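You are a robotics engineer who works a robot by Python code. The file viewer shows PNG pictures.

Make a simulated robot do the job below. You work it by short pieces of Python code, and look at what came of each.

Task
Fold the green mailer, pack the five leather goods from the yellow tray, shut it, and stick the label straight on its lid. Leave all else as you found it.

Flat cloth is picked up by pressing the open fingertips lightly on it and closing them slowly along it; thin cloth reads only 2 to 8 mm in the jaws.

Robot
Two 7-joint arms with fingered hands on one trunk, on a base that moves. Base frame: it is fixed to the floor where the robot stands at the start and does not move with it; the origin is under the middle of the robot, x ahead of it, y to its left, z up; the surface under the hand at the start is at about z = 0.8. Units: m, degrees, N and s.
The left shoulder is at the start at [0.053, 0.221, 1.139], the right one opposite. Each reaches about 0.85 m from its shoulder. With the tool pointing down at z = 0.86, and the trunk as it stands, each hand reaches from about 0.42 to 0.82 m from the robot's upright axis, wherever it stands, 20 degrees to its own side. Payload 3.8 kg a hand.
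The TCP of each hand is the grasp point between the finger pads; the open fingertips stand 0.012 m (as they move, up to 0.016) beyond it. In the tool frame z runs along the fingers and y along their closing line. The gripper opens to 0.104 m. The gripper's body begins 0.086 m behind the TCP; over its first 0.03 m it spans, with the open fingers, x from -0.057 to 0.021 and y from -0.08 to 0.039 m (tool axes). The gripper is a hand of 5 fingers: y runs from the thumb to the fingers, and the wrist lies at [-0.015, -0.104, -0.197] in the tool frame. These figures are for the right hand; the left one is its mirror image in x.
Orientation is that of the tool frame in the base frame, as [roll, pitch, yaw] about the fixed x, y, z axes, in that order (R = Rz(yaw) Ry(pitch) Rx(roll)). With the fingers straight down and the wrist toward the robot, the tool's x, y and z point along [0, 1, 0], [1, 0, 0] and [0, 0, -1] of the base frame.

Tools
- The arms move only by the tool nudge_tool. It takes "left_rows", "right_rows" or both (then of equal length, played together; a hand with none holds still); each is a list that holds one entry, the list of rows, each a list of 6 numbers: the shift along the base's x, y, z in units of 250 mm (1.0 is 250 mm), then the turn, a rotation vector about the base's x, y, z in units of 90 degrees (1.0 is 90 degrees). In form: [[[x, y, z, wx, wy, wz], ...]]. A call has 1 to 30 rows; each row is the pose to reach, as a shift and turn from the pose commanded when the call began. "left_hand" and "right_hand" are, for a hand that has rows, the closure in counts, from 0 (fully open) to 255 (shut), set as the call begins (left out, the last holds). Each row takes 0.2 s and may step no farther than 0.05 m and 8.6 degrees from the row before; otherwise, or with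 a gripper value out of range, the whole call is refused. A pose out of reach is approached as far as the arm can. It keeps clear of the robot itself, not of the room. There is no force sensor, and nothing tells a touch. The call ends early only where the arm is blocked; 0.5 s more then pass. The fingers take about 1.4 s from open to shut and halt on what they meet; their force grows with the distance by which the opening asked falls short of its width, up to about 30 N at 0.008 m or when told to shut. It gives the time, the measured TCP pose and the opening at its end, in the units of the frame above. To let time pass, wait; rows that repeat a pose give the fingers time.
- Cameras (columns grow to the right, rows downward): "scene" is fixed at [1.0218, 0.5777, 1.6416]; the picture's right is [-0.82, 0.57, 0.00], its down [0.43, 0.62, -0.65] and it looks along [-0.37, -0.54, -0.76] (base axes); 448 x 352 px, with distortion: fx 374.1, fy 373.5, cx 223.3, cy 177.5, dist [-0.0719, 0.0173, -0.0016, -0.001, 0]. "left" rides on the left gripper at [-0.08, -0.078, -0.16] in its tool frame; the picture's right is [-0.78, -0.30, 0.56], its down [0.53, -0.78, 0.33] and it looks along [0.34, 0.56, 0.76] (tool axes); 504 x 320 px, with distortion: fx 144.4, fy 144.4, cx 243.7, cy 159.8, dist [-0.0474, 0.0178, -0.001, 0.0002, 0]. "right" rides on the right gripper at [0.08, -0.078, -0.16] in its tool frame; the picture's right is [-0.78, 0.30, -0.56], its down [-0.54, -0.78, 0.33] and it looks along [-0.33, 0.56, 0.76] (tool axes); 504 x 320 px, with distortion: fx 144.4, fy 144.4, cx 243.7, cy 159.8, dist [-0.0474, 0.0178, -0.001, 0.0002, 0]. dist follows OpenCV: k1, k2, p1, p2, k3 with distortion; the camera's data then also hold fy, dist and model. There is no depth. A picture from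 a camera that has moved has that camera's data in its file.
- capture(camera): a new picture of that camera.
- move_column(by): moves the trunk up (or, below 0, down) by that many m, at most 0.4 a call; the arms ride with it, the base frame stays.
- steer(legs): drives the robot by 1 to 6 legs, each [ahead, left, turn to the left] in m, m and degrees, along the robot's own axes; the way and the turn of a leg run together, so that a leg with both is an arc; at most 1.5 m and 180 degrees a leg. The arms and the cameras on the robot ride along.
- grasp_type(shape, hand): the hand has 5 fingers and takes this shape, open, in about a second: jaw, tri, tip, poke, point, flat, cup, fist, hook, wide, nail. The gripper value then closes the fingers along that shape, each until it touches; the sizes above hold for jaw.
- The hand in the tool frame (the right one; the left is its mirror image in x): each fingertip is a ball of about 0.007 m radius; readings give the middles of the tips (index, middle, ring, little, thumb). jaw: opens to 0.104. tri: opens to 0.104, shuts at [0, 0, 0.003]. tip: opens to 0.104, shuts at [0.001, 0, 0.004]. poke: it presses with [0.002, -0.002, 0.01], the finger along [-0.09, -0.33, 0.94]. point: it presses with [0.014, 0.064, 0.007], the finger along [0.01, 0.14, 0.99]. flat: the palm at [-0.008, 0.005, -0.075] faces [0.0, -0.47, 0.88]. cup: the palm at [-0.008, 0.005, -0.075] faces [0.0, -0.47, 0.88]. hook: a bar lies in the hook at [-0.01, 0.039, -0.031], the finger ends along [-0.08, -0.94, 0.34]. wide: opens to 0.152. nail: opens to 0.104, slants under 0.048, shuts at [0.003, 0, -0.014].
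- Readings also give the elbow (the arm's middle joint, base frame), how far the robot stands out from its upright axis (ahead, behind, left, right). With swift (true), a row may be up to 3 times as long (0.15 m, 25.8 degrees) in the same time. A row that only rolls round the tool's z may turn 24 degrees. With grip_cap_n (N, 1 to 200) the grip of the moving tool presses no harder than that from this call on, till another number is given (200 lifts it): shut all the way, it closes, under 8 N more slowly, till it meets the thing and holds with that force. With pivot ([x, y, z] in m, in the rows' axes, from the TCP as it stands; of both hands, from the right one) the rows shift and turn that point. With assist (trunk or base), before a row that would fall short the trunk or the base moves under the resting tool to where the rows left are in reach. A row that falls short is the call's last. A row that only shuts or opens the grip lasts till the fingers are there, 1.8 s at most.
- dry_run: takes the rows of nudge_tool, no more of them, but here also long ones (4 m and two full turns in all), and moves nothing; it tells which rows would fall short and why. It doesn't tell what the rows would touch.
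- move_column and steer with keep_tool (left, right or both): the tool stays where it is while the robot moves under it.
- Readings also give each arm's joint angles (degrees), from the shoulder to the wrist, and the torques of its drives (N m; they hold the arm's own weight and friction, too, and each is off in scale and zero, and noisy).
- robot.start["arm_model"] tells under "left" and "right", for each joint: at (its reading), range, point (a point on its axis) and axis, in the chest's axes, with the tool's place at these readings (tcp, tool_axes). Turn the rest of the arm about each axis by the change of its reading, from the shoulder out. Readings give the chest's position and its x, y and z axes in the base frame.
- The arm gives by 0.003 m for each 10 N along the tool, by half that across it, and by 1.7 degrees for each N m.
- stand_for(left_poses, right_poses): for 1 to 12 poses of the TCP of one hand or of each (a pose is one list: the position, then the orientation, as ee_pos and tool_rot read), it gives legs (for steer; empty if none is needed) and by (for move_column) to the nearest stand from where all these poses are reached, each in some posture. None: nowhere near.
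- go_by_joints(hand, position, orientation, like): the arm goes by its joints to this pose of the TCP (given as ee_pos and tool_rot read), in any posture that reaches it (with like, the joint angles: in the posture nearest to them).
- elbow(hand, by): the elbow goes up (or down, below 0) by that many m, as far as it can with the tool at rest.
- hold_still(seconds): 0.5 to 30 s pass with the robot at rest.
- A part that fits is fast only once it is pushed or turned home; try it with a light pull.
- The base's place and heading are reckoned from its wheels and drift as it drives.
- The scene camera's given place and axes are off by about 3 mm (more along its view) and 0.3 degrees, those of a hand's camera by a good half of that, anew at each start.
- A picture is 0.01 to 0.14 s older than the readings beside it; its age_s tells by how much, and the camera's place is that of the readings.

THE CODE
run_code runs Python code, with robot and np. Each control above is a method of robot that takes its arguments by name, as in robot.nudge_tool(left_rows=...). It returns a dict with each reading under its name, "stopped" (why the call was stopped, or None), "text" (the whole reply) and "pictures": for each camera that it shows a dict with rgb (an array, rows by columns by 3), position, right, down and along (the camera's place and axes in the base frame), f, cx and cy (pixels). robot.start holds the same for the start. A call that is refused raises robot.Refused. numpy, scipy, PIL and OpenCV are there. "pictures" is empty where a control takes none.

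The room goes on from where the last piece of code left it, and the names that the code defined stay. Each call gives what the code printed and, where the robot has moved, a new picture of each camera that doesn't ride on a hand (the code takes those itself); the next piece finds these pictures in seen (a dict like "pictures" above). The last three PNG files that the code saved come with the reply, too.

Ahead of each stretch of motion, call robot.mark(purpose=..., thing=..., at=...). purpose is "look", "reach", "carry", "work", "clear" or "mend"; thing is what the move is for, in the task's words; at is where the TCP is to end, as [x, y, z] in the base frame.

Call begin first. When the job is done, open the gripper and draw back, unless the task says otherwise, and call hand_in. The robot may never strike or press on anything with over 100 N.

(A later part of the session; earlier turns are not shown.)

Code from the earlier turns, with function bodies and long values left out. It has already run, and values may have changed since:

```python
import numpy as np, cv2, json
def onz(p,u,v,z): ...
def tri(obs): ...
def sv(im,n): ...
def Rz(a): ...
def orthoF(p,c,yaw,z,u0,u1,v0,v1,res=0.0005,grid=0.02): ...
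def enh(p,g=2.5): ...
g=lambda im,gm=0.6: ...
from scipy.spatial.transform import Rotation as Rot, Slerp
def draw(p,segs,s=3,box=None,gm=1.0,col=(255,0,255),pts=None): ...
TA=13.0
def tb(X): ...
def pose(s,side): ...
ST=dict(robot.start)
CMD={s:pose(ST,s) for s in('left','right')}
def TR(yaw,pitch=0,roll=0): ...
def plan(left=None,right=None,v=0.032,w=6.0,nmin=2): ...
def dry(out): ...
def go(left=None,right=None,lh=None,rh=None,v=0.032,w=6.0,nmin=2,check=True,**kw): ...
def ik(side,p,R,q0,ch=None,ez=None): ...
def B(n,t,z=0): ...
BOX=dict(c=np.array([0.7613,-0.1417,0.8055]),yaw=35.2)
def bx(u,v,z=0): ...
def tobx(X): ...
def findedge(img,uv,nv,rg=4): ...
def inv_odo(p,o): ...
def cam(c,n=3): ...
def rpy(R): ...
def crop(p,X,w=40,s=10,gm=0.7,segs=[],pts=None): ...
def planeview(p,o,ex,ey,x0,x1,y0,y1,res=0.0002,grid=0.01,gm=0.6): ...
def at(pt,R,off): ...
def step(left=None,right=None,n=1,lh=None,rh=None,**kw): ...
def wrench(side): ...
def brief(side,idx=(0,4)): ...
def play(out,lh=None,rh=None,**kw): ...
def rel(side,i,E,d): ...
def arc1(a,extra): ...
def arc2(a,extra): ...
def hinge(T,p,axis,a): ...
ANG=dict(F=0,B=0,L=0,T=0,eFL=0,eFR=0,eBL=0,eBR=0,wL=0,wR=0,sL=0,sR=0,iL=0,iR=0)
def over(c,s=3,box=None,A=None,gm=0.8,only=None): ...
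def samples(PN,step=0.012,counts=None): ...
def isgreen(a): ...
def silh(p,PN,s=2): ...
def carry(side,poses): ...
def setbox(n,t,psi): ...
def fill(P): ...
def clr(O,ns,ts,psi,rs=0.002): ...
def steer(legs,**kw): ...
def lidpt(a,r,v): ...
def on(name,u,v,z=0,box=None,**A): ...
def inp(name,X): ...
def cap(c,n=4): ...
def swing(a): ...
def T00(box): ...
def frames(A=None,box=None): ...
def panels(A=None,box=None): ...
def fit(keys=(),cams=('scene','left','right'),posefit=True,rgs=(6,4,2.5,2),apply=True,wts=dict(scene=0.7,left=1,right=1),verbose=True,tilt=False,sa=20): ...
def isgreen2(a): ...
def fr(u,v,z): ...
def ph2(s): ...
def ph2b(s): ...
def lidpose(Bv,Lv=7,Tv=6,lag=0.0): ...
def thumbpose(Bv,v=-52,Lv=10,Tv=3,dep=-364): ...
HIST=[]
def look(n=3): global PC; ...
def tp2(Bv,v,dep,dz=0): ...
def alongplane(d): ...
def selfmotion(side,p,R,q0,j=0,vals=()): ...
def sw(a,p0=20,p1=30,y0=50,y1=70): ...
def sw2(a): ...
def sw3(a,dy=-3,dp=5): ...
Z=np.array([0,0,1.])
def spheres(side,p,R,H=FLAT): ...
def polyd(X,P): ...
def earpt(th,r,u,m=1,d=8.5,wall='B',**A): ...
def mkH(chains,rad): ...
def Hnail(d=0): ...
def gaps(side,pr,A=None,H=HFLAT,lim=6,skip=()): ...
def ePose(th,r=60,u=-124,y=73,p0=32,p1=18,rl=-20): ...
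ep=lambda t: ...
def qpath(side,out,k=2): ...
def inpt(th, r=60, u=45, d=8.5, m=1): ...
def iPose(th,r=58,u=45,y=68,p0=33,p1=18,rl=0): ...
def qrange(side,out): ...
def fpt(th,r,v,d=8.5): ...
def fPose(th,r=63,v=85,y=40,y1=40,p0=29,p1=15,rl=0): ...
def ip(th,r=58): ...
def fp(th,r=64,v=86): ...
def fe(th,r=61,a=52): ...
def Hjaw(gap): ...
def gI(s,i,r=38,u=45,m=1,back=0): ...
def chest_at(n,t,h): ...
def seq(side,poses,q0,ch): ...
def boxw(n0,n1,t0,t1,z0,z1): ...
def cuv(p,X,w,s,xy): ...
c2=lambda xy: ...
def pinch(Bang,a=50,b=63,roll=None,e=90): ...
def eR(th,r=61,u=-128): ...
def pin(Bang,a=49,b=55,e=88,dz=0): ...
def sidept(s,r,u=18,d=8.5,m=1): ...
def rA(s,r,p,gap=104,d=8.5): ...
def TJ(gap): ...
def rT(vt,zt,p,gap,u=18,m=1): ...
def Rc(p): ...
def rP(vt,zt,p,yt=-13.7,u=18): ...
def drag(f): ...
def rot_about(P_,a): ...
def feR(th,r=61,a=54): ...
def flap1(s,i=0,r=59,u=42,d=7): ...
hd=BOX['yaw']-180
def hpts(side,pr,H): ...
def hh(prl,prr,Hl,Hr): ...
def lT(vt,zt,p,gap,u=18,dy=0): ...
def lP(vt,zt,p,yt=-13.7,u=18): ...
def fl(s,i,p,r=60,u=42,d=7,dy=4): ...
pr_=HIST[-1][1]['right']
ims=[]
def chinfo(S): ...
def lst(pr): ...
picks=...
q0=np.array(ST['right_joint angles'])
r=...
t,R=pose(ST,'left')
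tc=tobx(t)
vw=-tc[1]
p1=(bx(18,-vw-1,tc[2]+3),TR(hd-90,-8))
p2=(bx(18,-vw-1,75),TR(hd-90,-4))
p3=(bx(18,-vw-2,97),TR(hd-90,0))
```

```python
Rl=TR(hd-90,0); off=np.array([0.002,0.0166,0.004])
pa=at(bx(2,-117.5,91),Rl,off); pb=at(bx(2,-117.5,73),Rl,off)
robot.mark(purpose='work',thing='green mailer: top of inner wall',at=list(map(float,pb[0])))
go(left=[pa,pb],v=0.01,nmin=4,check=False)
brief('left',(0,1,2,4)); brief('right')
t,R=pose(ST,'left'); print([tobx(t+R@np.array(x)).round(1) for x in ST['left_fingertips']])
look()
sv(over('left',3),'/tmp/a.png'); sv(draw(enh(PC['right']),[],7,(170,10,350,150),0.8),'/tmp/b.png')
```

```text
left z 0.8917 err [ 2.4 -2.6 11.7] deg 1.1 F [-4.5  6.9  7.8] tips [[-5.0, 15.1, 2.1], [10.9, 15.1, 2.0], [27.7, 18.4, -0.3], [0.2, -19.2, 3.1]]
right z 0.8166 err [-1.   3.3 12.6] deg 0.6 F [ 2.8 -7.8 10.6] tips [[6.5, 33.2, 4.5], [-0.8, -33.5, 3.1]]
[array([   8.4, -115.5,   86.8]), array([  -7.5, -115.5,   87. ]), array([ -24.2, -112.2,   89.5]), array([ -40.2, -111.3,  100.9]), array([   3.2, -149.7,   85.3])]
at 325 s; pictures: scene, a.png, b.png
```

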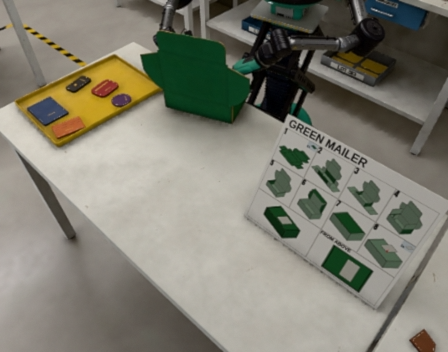

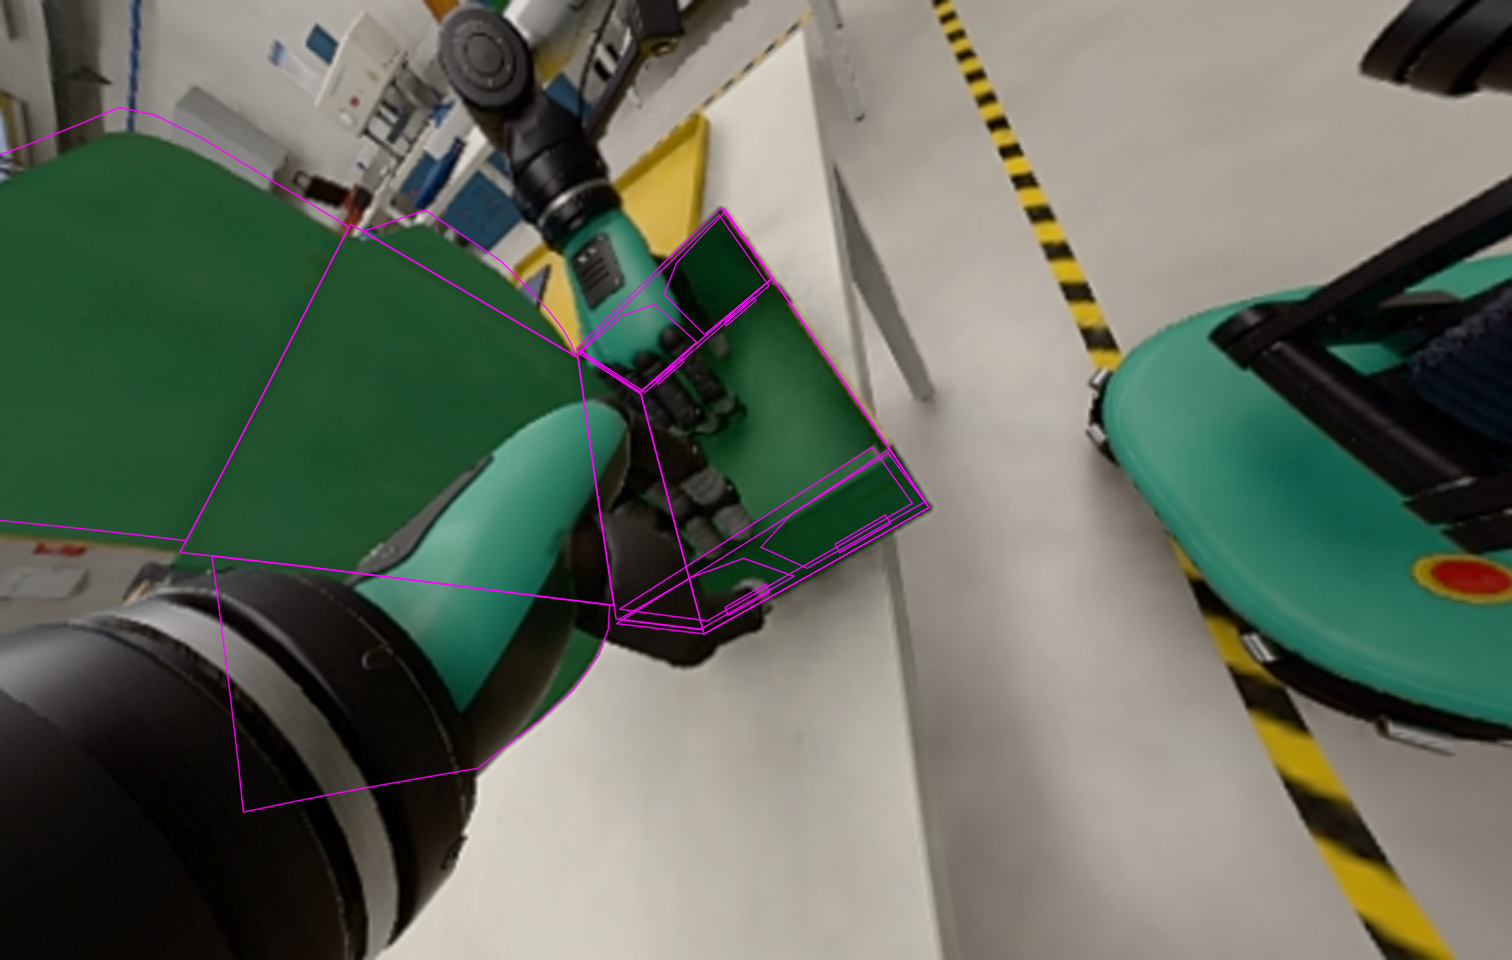

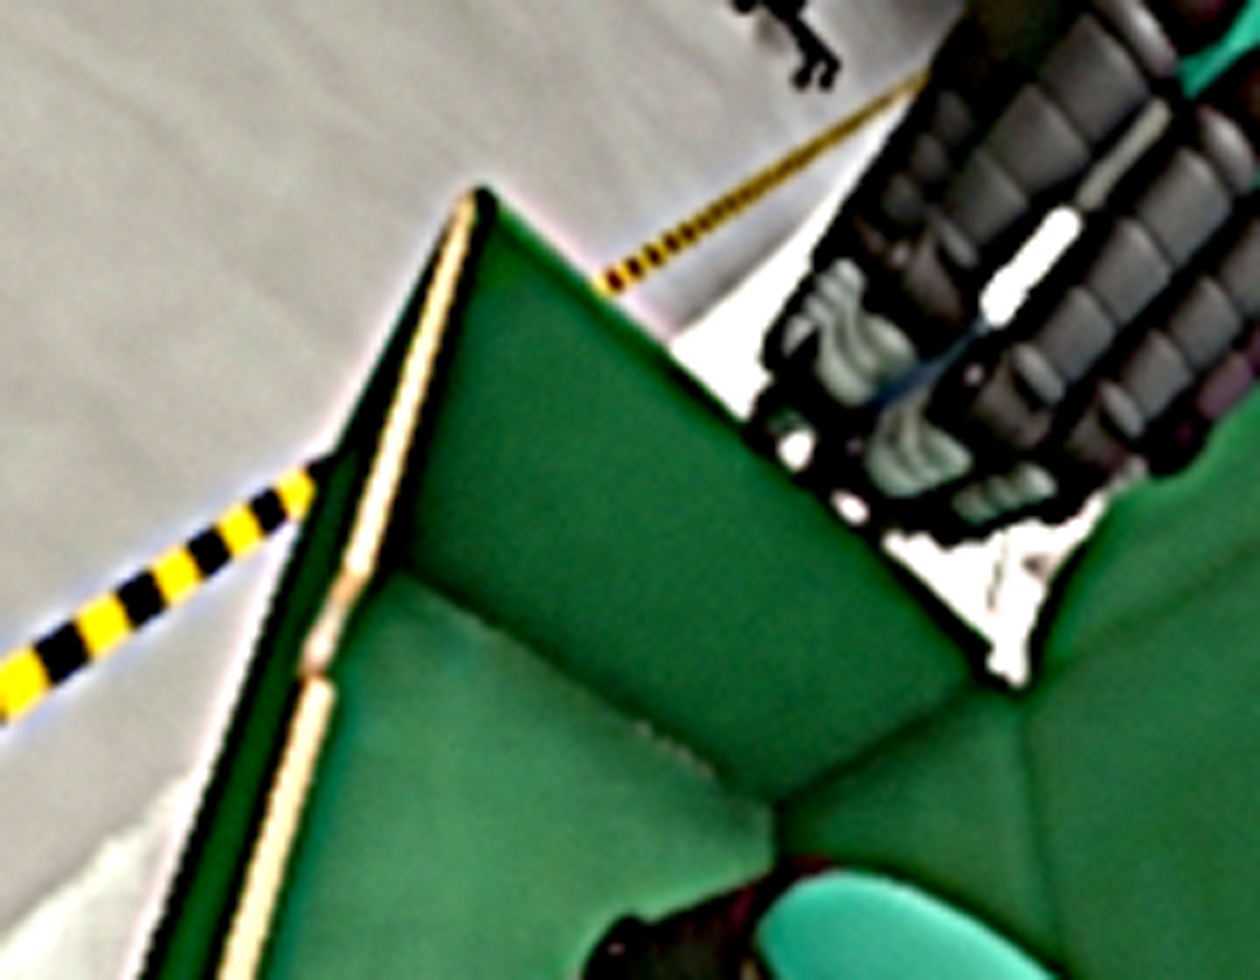

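```python
c0=BOX['c'].copy(); c1=B(0.385,-0.405,c0[2]); dyaw=188-(BOX['yaw']-TA)
def mv(pr,k,dz):
    Rk=Rz(dyaw*k); return (c0+(c1-c0)*k+Rk@(pr[0]-c0)+Z*dz,Rk@pr[1])
L0,R0_=CMD['left'],CMD['right']
pl=[mv(L0,0.0,0.005)]+[mv(L0,k,0.005) for k in(.33,.66,1)]; pr=[mv(R0_,0.0,0.006)]+[mv(R0_,k,0.006) for k in(.33,.66,1)]
robot.mark(purpose='carry',thing='green mailer',at=list(map(float,pl[-1][0])))
ks=[0,0.05,0.15,0.3,0.45,0.6,0.75,0.88,0.97,1.0]
out={'left':[mv(L0,k,0.005) for k in ks],'right':[mv(R0_,k,0.006) for k in ks]}
if dry(out): play(out)
brief('left',(0,1,2,4)); brief('right')
setbox(0.385,-0.405,188); look()
b0=dict(BOX)
fit(['L'],cams=('left',),rgs=(8,5,3,2)); BLn=dict(BOX)
BOX.update(b0); fit(['L'],cams=('right',),rgs=(8,5,3,2)); BRn=dict(BOX)
BOX.update(b0); fit(['L','wL','wR','T'],rgs=(8,5,3,2))
sv(over('left',2),'/tmp/a.png'); sv(over('right',2),'/tmp/b.png'); sv(over('scene',5,(130,10,300,140)),'/tmp/c.png')
```

```text
dry(10 rows): every row is in reach
left z 0.8932 err [ 2.6 -3.5  8.2] deg 1.2 F [ 2.2  8.7 14.9] tips [[-6.2, 21.5, 3.8], [10.8, 16.1, 4.2], [27.7, 18.4, -0.3], [0.2, -19.2, 3.1]]
right z 0.8145 err [-0.7  2.1  4.5] deg 0.4 F [ 2.4 -6.5 18.8] tips [[6.3, 35.6, 4.0], [-0.1, -34.1, 3.1]]
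fit tbl [ 0.3745 -0.4155  0.803 ] psi 193.79 pitch 0.0 roll 0.0 {'L': '-4.4±0.1'} n [93] med px 0.47
fit tbl [ 0.3833 -0.4078  0.803 ] psi 188.23 pitch 0.0 roll 0.0 {'L': '60.6±1.6'} n [58] med px 0.97
fit tbl [ 0.3796 -0.417   0.803 ] psi 190.59 pitch 0.0 roll 0.0 {'L': '69.2±0.7', 'wL': '-17.5±1.7', 'wR': '-0.5±20.0', 'T': '15.9±3.7'} n [39, 9, 4] med px 0.30
at 327 s; pictures: scene, a.png, b.png, c.png
```

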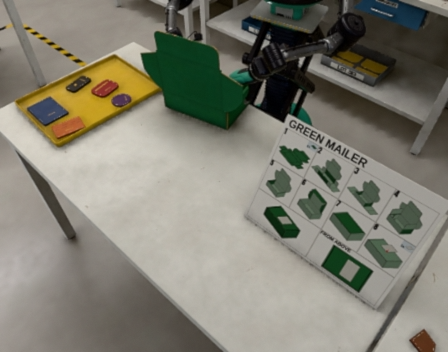

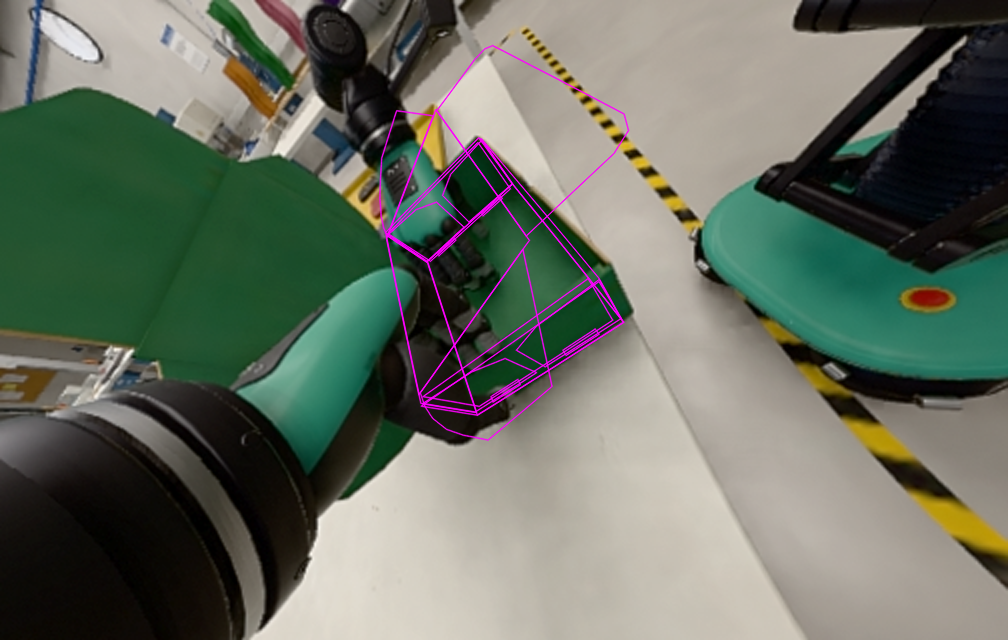

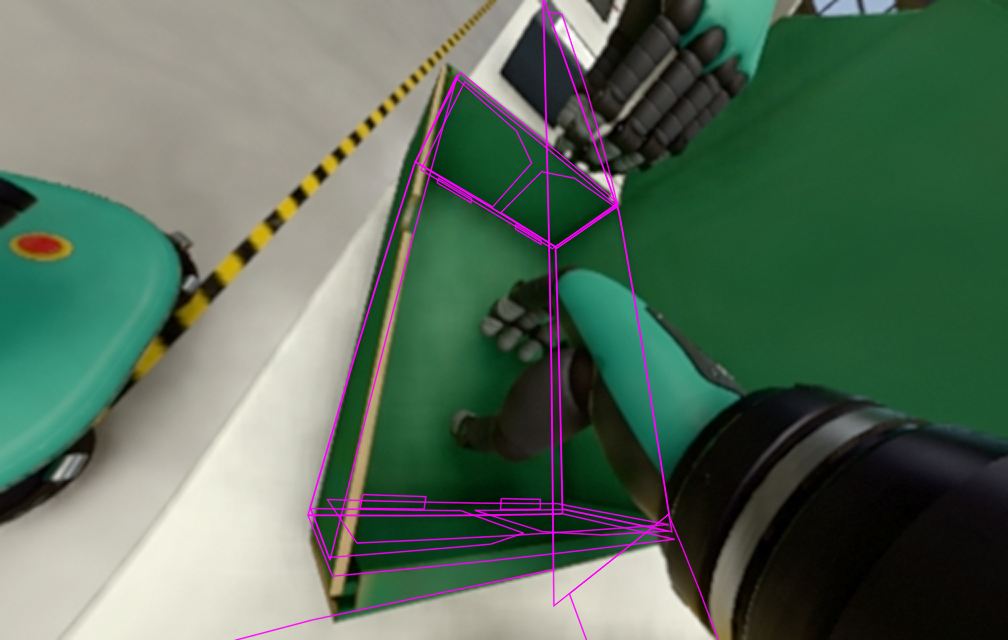

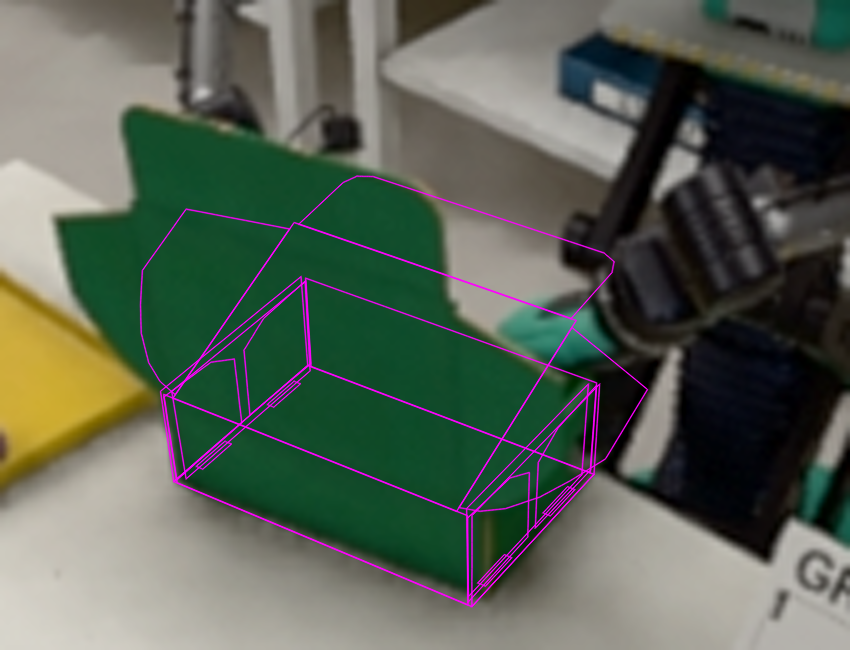

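```python
ANG.update(L=-4,wL=0,wR=0,T=0); BOX.update(BLn)
fit([],cams=('right',),rgs=(8,5,3,2)); BRn=dict(BOX)
BOX.update(BLn); fit(['L'],cams=('scene',),rgs=(6,4,3,2),sa=5); BSn=dict(BOX)
BOX.update(BLn); fit(['L','wL','wR','T'],rgs=(6,4,3,2),sa=5)
print([tb(bx(u,v)).round(3) for u,v in((82,-124),(82,124),(-82,182),(-82,-182))])
sv(over('left',2),'/tmp/a.png'); sv(over('right',2),'/tmp/b.png'); sv(over('scene',5,(130,10,300,140)),'/tmp/c.png')
```

```text
fit tbl [ 0.3775 -0.4222  0.803 ] psi 193.44 pitch 0.0 roll 0.0 {} n [100] med px 0.24
fit tbl [ 0.379 -0.416  0.803] psi 193.01 pitch 0.0 roll 0.0 {'L': '-4.4±0.3'} n [72] med px 0.23
fit tbl [ 0.376  -0.4167  0.803 ] psi 193.28 pitch 0.0 roll 0.0 {'L': '-4.6±0.2', 'wL': '-0.2±0.6', 'wR': '-1.2±0.9', 'T': '1.3±0.8'} n [73, 95, 82] med px 0.49
[array([ 0.268, -0.315,  0.803]), array([ 0.325, -0.556,  0.803]), array([ 0.498, -0.575,  0.803]), array([ 0.414, -0.221,  0.803])]
at 327 s; pictures: a.png, b.png, c.png
```

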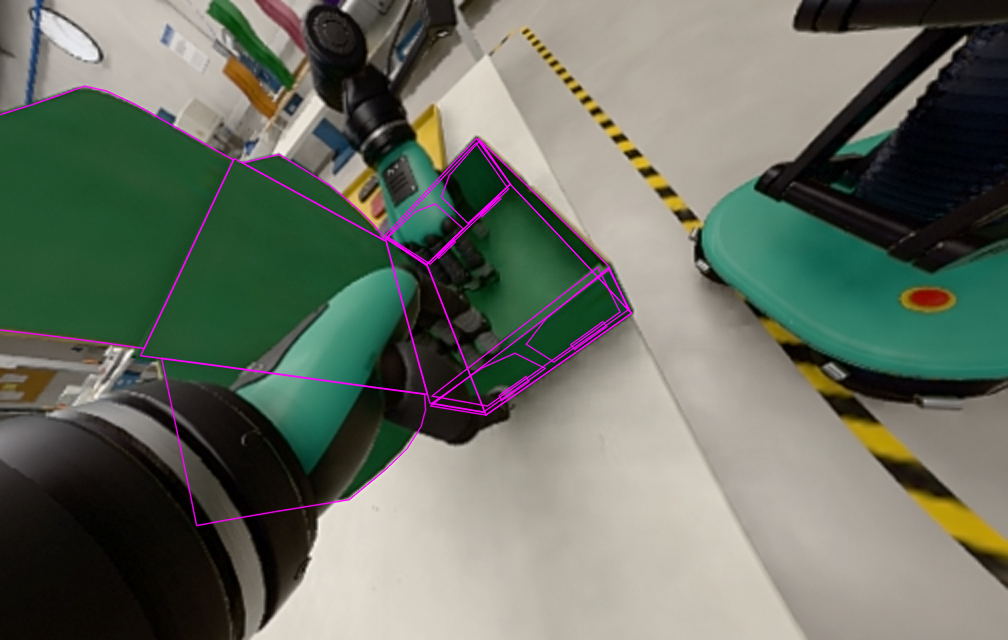

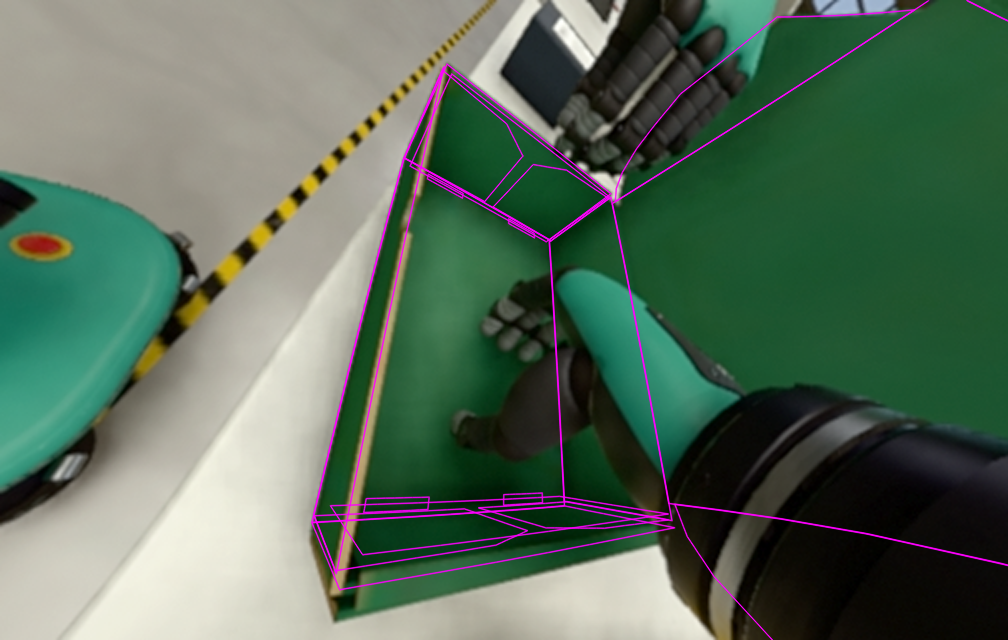

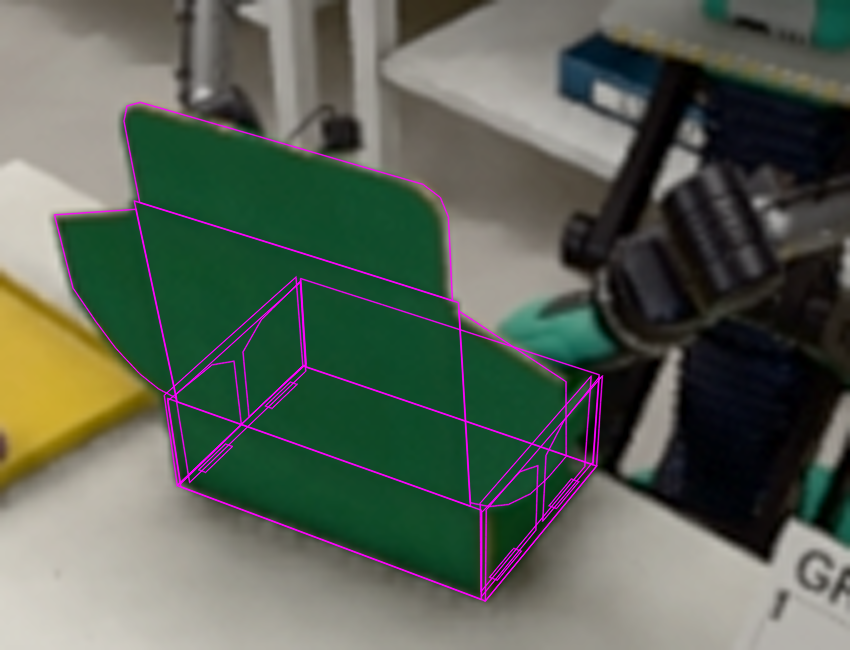

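```python
x,y,h=ST['robot x, y, heading']
def rb(a,l,z): return np.array([x,y,0])+Rz(h)@np.array([a,l,z])
segs=[[rb(0,0,0),rb(0,0,1.2)]]
for z in (0.8,):
    for a in (0,0.1,0.2): segs.append([rb(a,-0.15,z),rb(a,0.15,z)])
    segs+= [[rb(-0.2,l,z),rb(0.2,l,z)] for l in(-0.15,0.15)]
sv(draw(PC['scene'],segs,6,(200,0,400,160),0.6),'/tmp/a.png')
sv(draw(PC['left'],segs,4,(280,0,504,240),0.6),'/tmp/b.png')
pp=HIST[-3][1]['left']; sv(draw(pp,segs,4,(280,0,504,240),0.6),'/tmp/c.png')
```

```text
at 327 s; pictures: a.png, b.png, c.png
```

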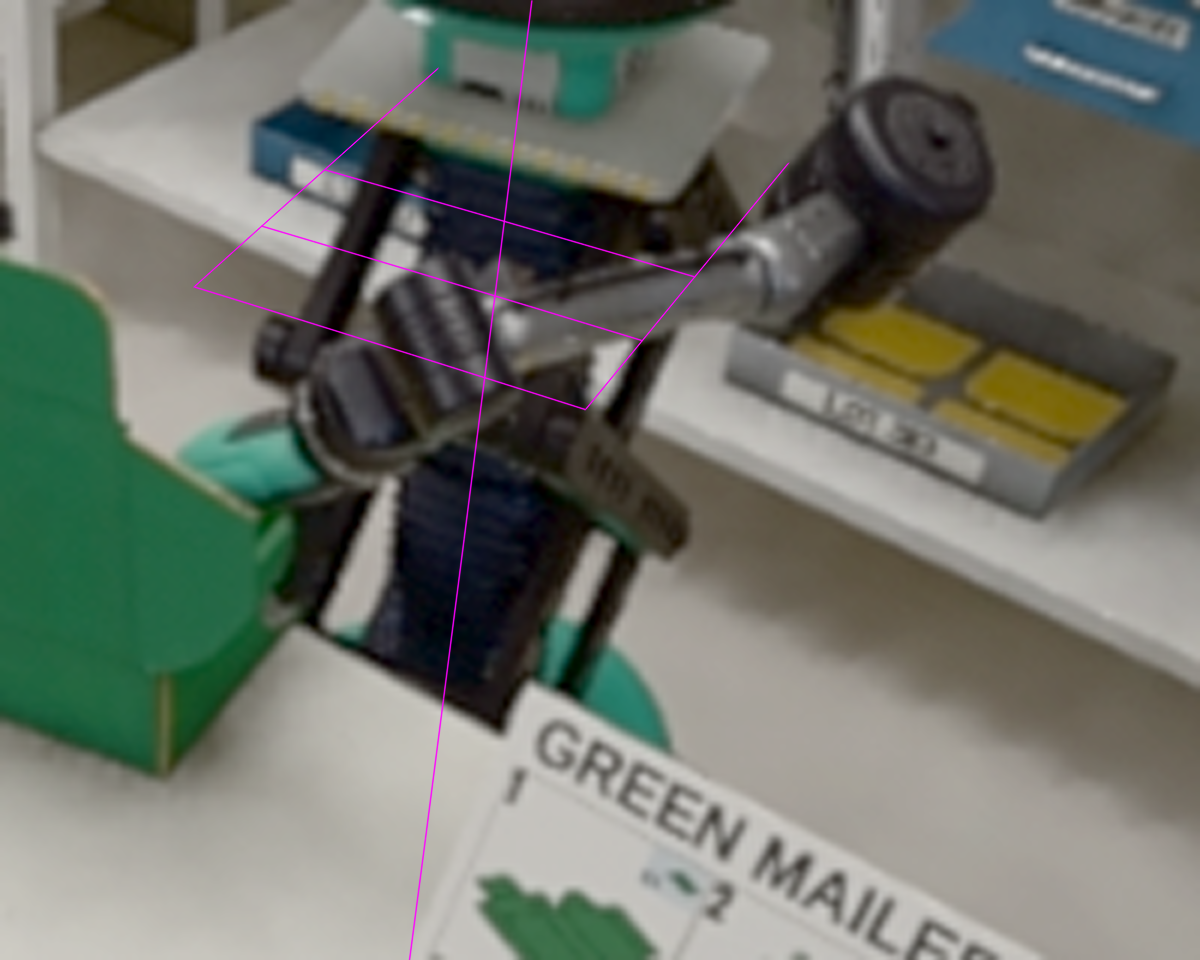

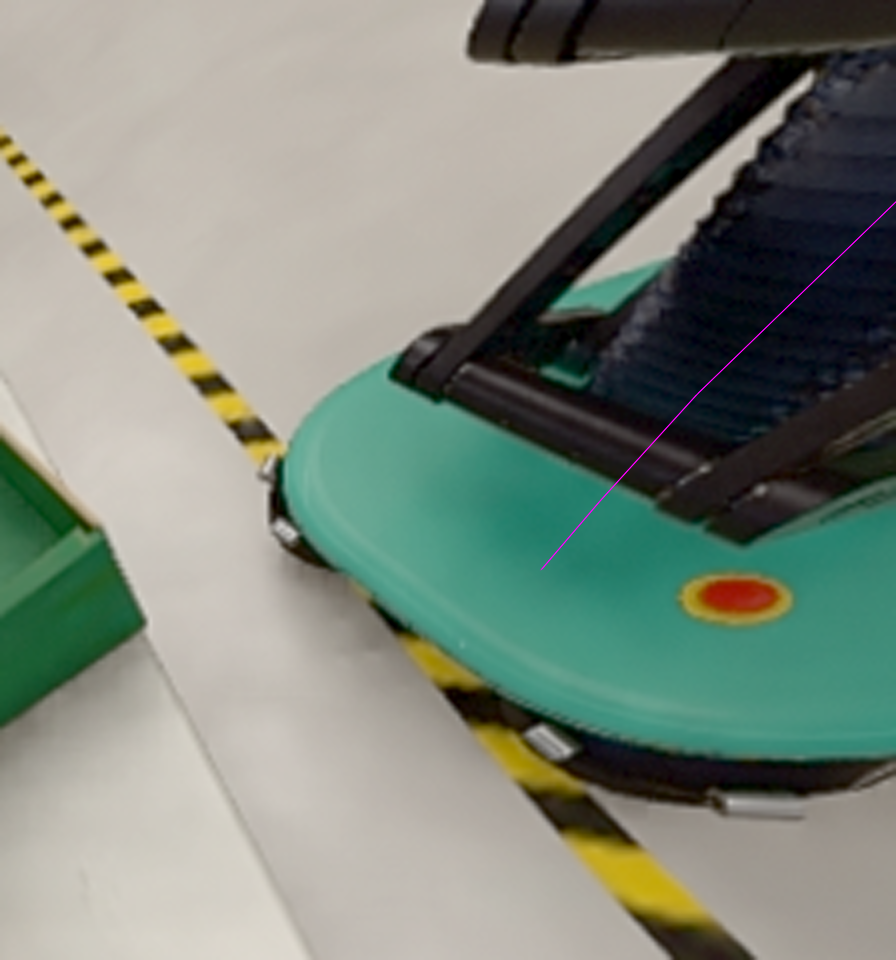

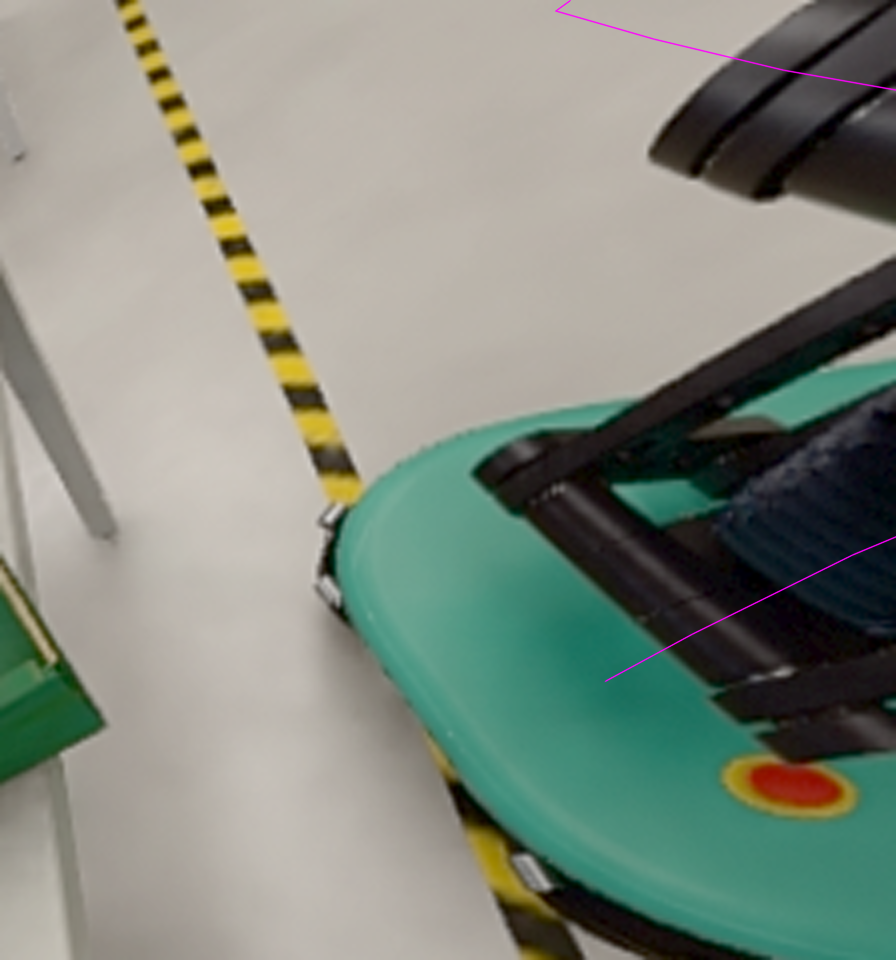

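```python
def torb(X): return Rz(-h)@(np.array(X)-[x,y,0])
X,e=tri([(PC['left'],280+472/4,52/4),(pp,280+652/4,155/4),(PC['scene'],200+260/6,365/6)]); print(torb(X),e)
for z in (0.88,0.92,0.96,1.0):
    print(z,torb(onz(PC['scene'],200+302/6,92/6,z)).round(3),torb(onz(PC['scene'],200+672/6,200/6,z)).round(3))
```

```text
[ 0.1716 -0.1081  0.7331] [0.0014, 0.0022, 0.001]
0.88 [ 0.048 -0.146  0.88 ] [0.055 0.142 0.88 ]
0.92 [ 0.123 -0.109  0.92 ] [0.13  0.164 0.92 ]
0.96 [ 0.198 -0.072  0.96 ] [0.204 0.186 0.96 ]
1.0 [ 0.273 -0.034  1.   ] [0.279 0.208 1.   ]
at 327 s; pictures: none, as the robot has not moved
```

```python
ANG.update(L=-4.5); BOX.update(BRn); hd=BOX['yaw']-180
x,y,h=ST['robot x, y, heading']
tl,Rl=pose(ST,'left'); tr_,Rr=pose(ST,'right')
L=[(tl+Z*0.02,Rl),(tl+Z*0.05+B(-0.03,0.04,0),TR(hd-75,5)),(rb(0.47,0.30,0.96),TR(h-30,22))]
Rt=[(tr_+Z*0.05,Rr),(tr_+Z*0.10+B(-0.005,-0.005,0),Rr),(B(0.355,-0.56,0.94),TR(TA+92)),(rb(0.506,-0.399,0.95),TR(h+47))]
out=plan(left=L,right=Rt,v=0.036)
for k in range(0,len(out['left'])):
    print(k,gaps('left',out['left'][k],H=Hjaw(22),lim=10),gaps('right',out['right'][k],H=Hjaw(70),lim=10))
ch=chest_at(0.035,-0.63,32+TA); q0=np.array(ST['right_joint angles'])
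for k,pr in list(picks.items())+[('box%d'%v,(bx(5,v,20),TR(hd+90))) for v in(-45,50)]:
    q,e,pts=ik('right',*pr,q0,ch=ch); print('  ',k,'e %.1f'%e,q.round(0),'ws %.3f'%np.linalg.norm(pts[5]-pts[1]))
dry(out)
```

```text
0 {} {}
1 {} {}
2 {} {}
3 {} {}
4 {} {}
5 {} {}
6 {} {}
7 {} {}
8 {} {}
9 {} {}
10 {} {}
11 {} {}
12 {} {}
13 {} {}
   pass_w e 0.0 [ 74.  49. -49.  18. 101. -85. -97.] ws 0.622
   pass e 0.0 [ 26.  66. -18.  85.  43. -60.  42.] ws 0.497
   card_s e 0.0 [ 66.  51. -50.  48. 100. -67. -65.] ws 0.591
   card_l e 0.0 [ 52.  52. -44.  81.  30. -74.  64.] ws 0.509
   key e 0.0 [ 62.  94. -77.  83. 136. -67. -98.] ws 0.504
   key_l e 0.0 [ 79. 111. -98. 120.  51. -35.  52.] ws 0.362
   red e 0.0 [ 63.  95. -78. 104. 127. -53. -79.] ws 0.429
   red_l e 0.0 [ 58. 103. -80. 134.  33. -50.  81.] ws 0.299
   purple e 0.0 [ 53.  87. -69. 128.  39. -51.  62.] ws 0.326
   box-45 e 0.0 [ 56.  34. -66. 114.  59. -64.  -2.] ws 0.390
   box50 e 0.0 [ 52.  54. -64. 126.  66. -58.  -8.] ws 0.336
dry(14 rows): every row is in reach
at 327 s; pictures: scene
```

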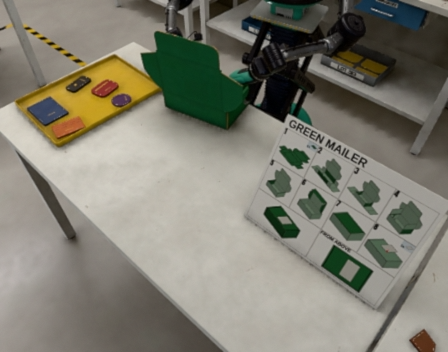

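```python
robot.mark(purpose='clear',thing='green mailer',at=list(map(float,Rt[-1][0])))
play(out)
brief('left');brief('right')
look(); b0=dict(BOX)
fit(['L'],cams=('left',),rgs=(6,4,3,2),sa=3); BLn=dict(BOX); BOX.update(b0)
fit(['L'],cams=('right',),rgs=(6,4,3,2),sa=3); BRn=dict(BOX)
H_a=PC
sv(draw(PC['left'],[],3,None,0.8),'/tmp/a.png'); sv(draw(PC['right'],[],3,None,0.8),'/tmp/b.png')
```

```text
left z 0.9583 err [ 2.7 -0.8 -1.7] deg 0.2 F [-24.4   0.9  26.3] tips [[-6.9, 16.6, 4.2], [0.2, -19.2, 3.1]]
right z 0.9488 err [-0.1  1.9 -1.2] deg 0.4 F [-6.5 -9.  24.3] tips [[6.1, 32.0, 4.1], [-0.1, -34.1, 3.1]]
fit tbl [ 0.3601 -0.4018  0.803 ] psi 186.54 pitch 0.0 roll 0.0 {'L': '-5.6±0.7'} n [158] med px 0.34
fit tbl [ 0.3644 -0.4107  0.803 ] psi 187.15 pitch 0.0 roll 0.0 {'L': '-4.7±0.3'} n [150] med px 0.22
at 330 s; pictures: scene, a.png, b.png
```

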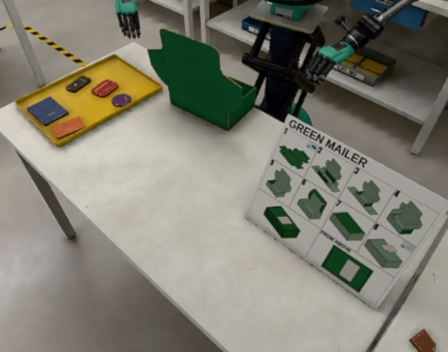

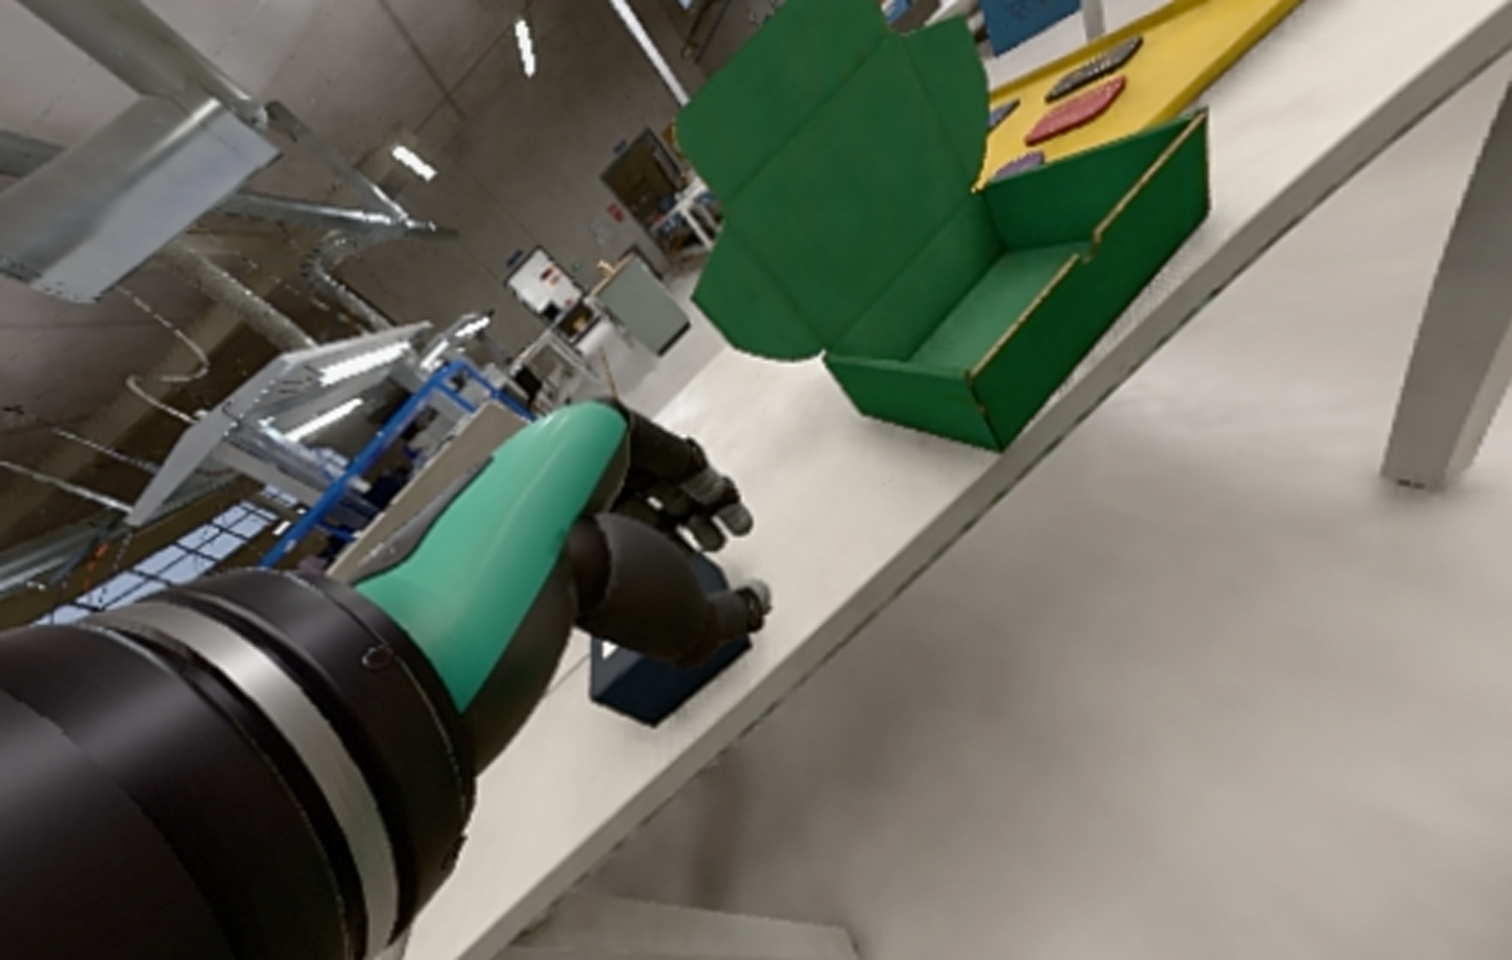

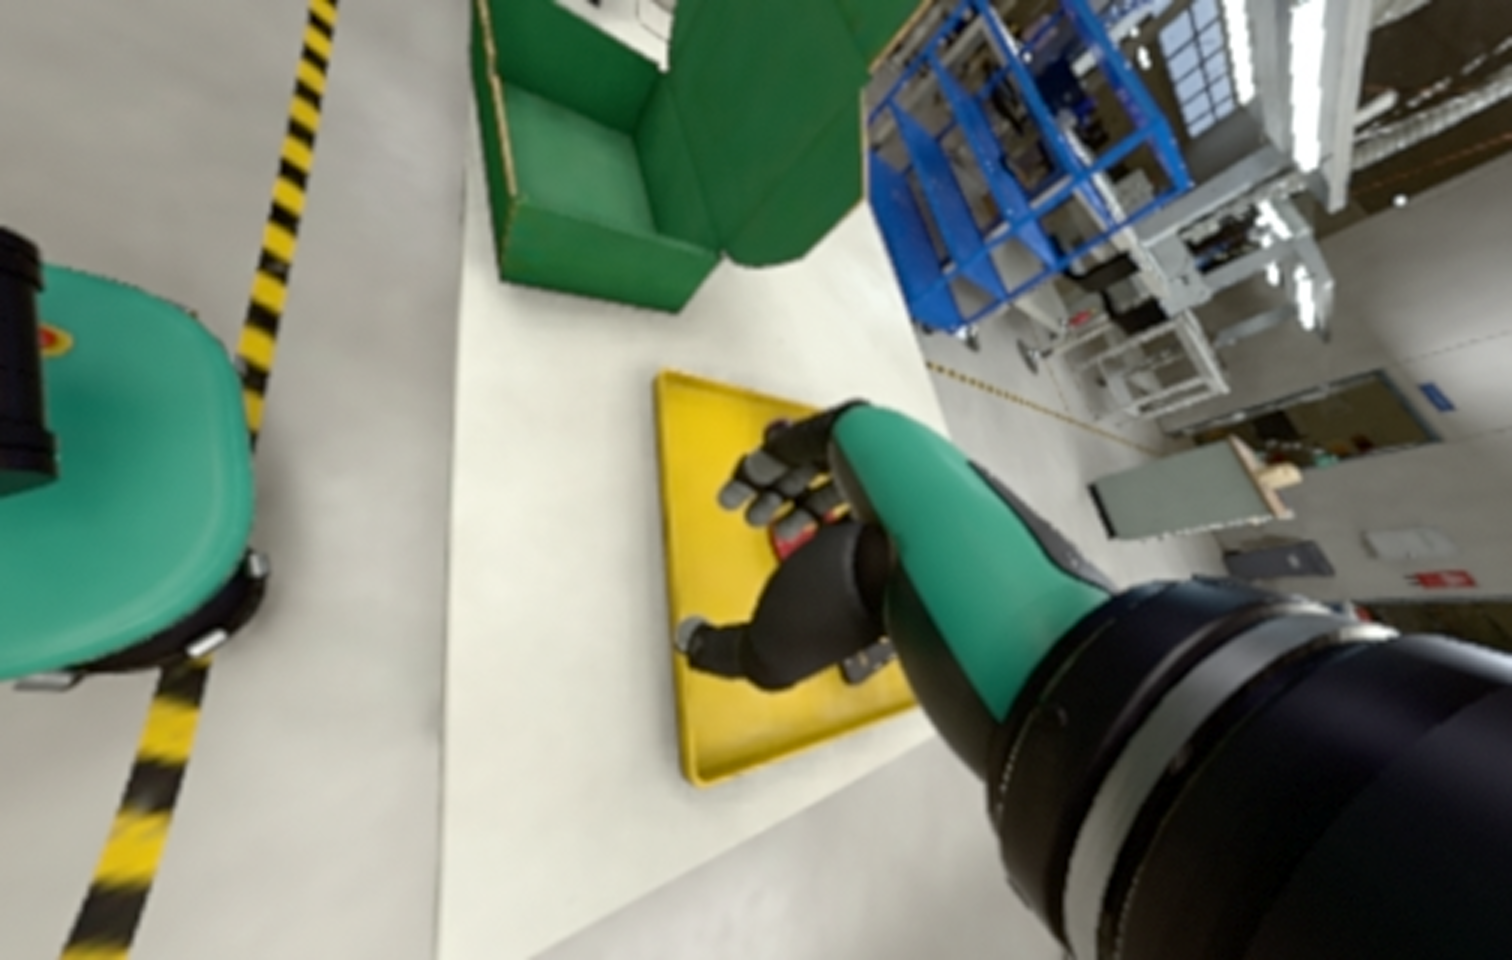

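```python
x,y,h=ST['robot x, y, heading']
tgt=B(0.035,-0.63,0); d=Rz(-h)@(tgt-[x,y,0]); print(d,32+TA-h)
robot.mark(purpose='reach',thing='leather goods in the yellow tray',at=list(map(float,B(0.68,-0.70,0.95))))
steer([[float(d[0]),float(d[1]),float(32+TA-h)]])
x,y,h=ST['robot x, y, heading']; print(tb(np.array([x,y,0])),h-TA, tb(pose(ST,'right')[0]), tb(pose(ST,'left')[0]))
look(); H_b=PC
sv(draw(PC['left'],[],2,None,0.8),'/tmp/a.png'); sv(draw(PC['right'],[],3,None,0.8),'/tmp/b.png')
```

```text
[ 0.2085 -0.169   0.    ] 20.2
steer None [0.1798, -0.563, 44.9] []
[ 0.0485 -0.589   0.    ] 31.9 [ 0.6899 -0.6589  0.9491] [ 0.2936 -0.0852  0.9575]
at 333 s; pictures: scene, a.png, b.png
```

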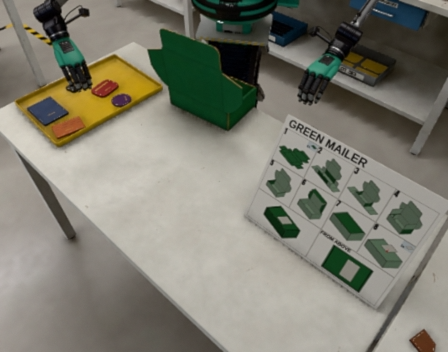

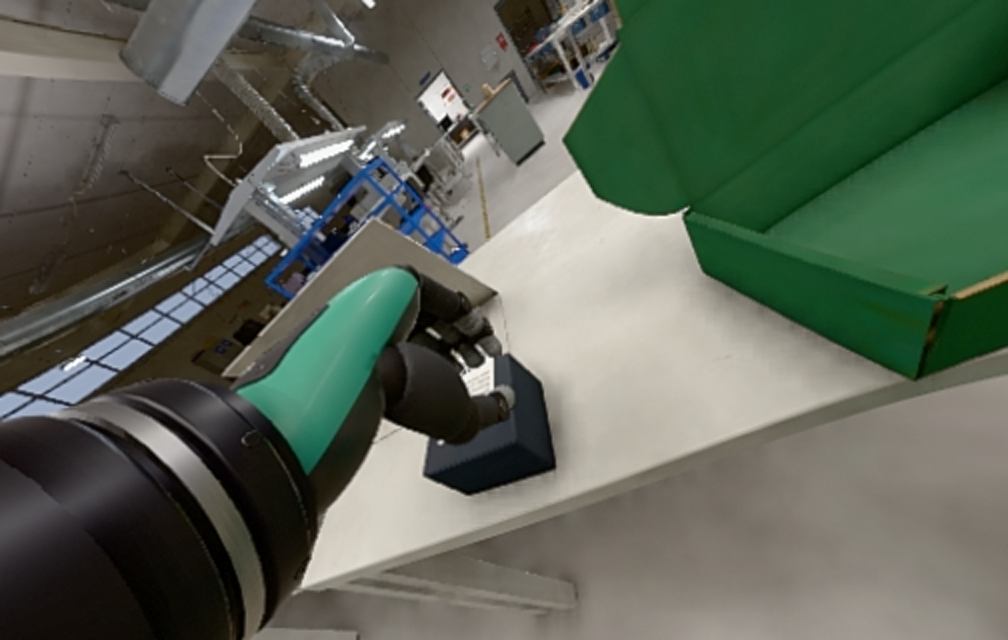

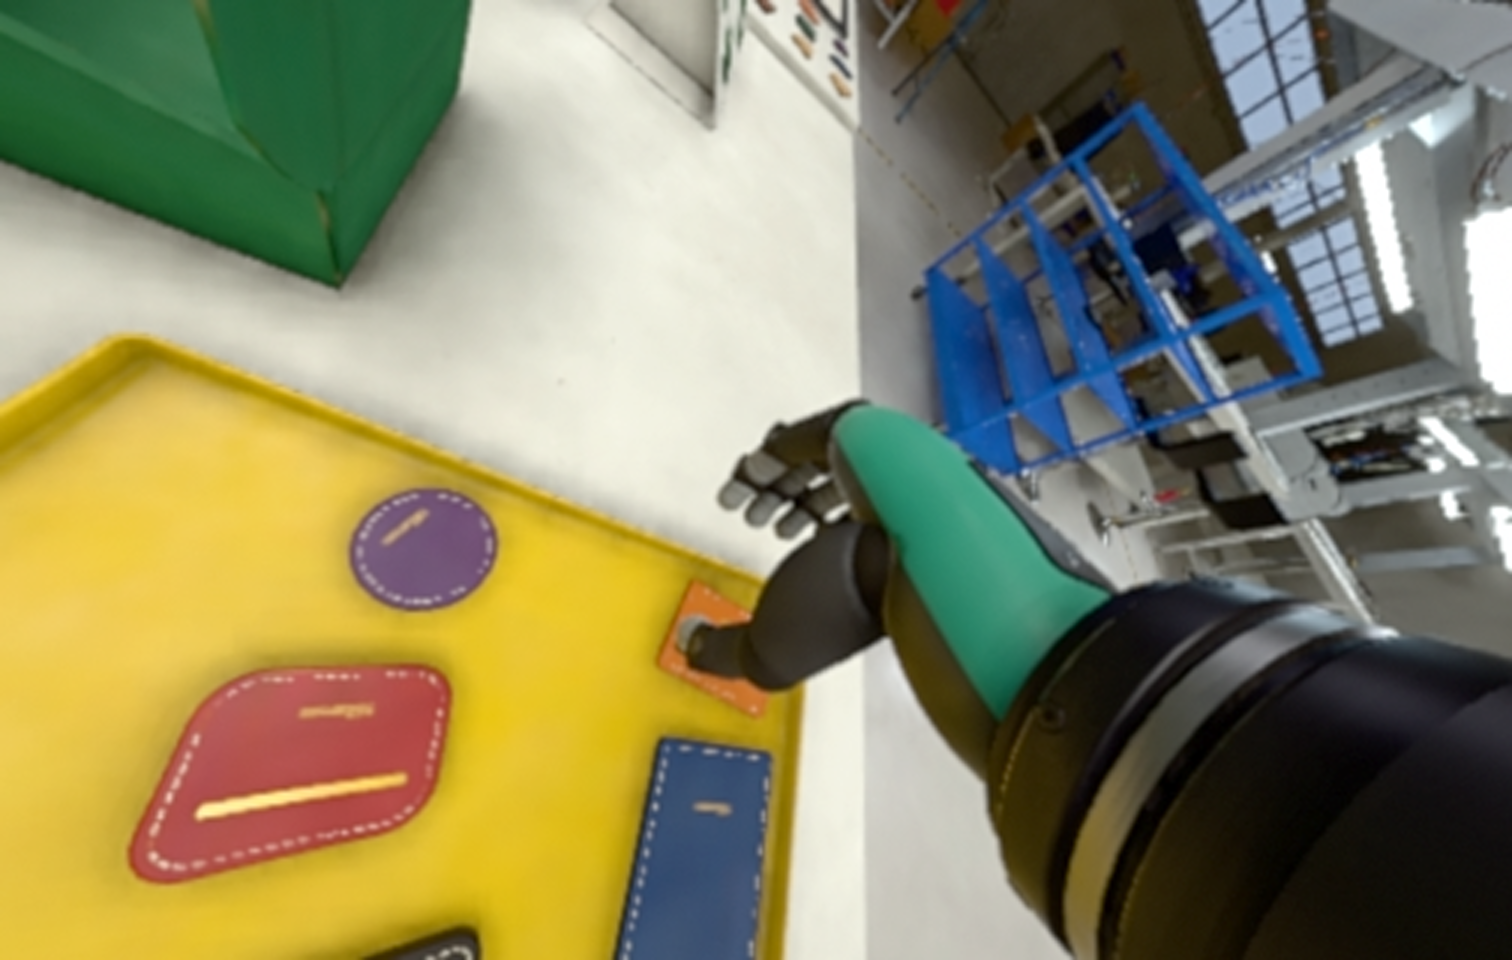

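```python
b0=dict(BOX)
fit([],cams=('scene',),rgs=(6,4,3,2)); BSn=dict(BOX); BOX.update(b0)
fit([],cams=('left',),rgs=(6,4,3,2)); BLn=dict(BOX); BOX.update(b0)
fit([],cams=('right',),rgs=(6,4,3,2)); BRn=dict(BOX)
pr1=cam('right',8); ps1=cam('scene',8)
q=dict(pr1); q['rgb']=g(pr1['rgb'],0.8)
sv(orthoF(q,(0,0),TA,0.812,0.40,0.90,-0.92,-0.56,res=0.0005,grid=0.02),'/tmp/a.png')
q=dict(H_a['right']); q['rgb']=g(q['rgb'],0.8)
sv(orthoF(q,(0,0),TA,0.828,0.38,0.70,-0.98,-0.56,res=0.0005,grid=0.02),'/tmp/b.png')
```

```text
fit tbl [ 0.3667 -0.4014  0.803 ] psi 187.08 pitch 0.0 roll 0.0 {} n [120] med px 0.31
fit tbl [ 0.3634 -0.4028  0.803 ] psi 187.28 pitch 0.0 roll 0.0 {} n [65] med px 0.20
fit tbl [ 0.3647 -0.4095  0.803 ] psi 187.23 pitch 0.0 roll 0.0 {} n [42] med px 0.18
at 333 s; pictures: a.png, b.png
```

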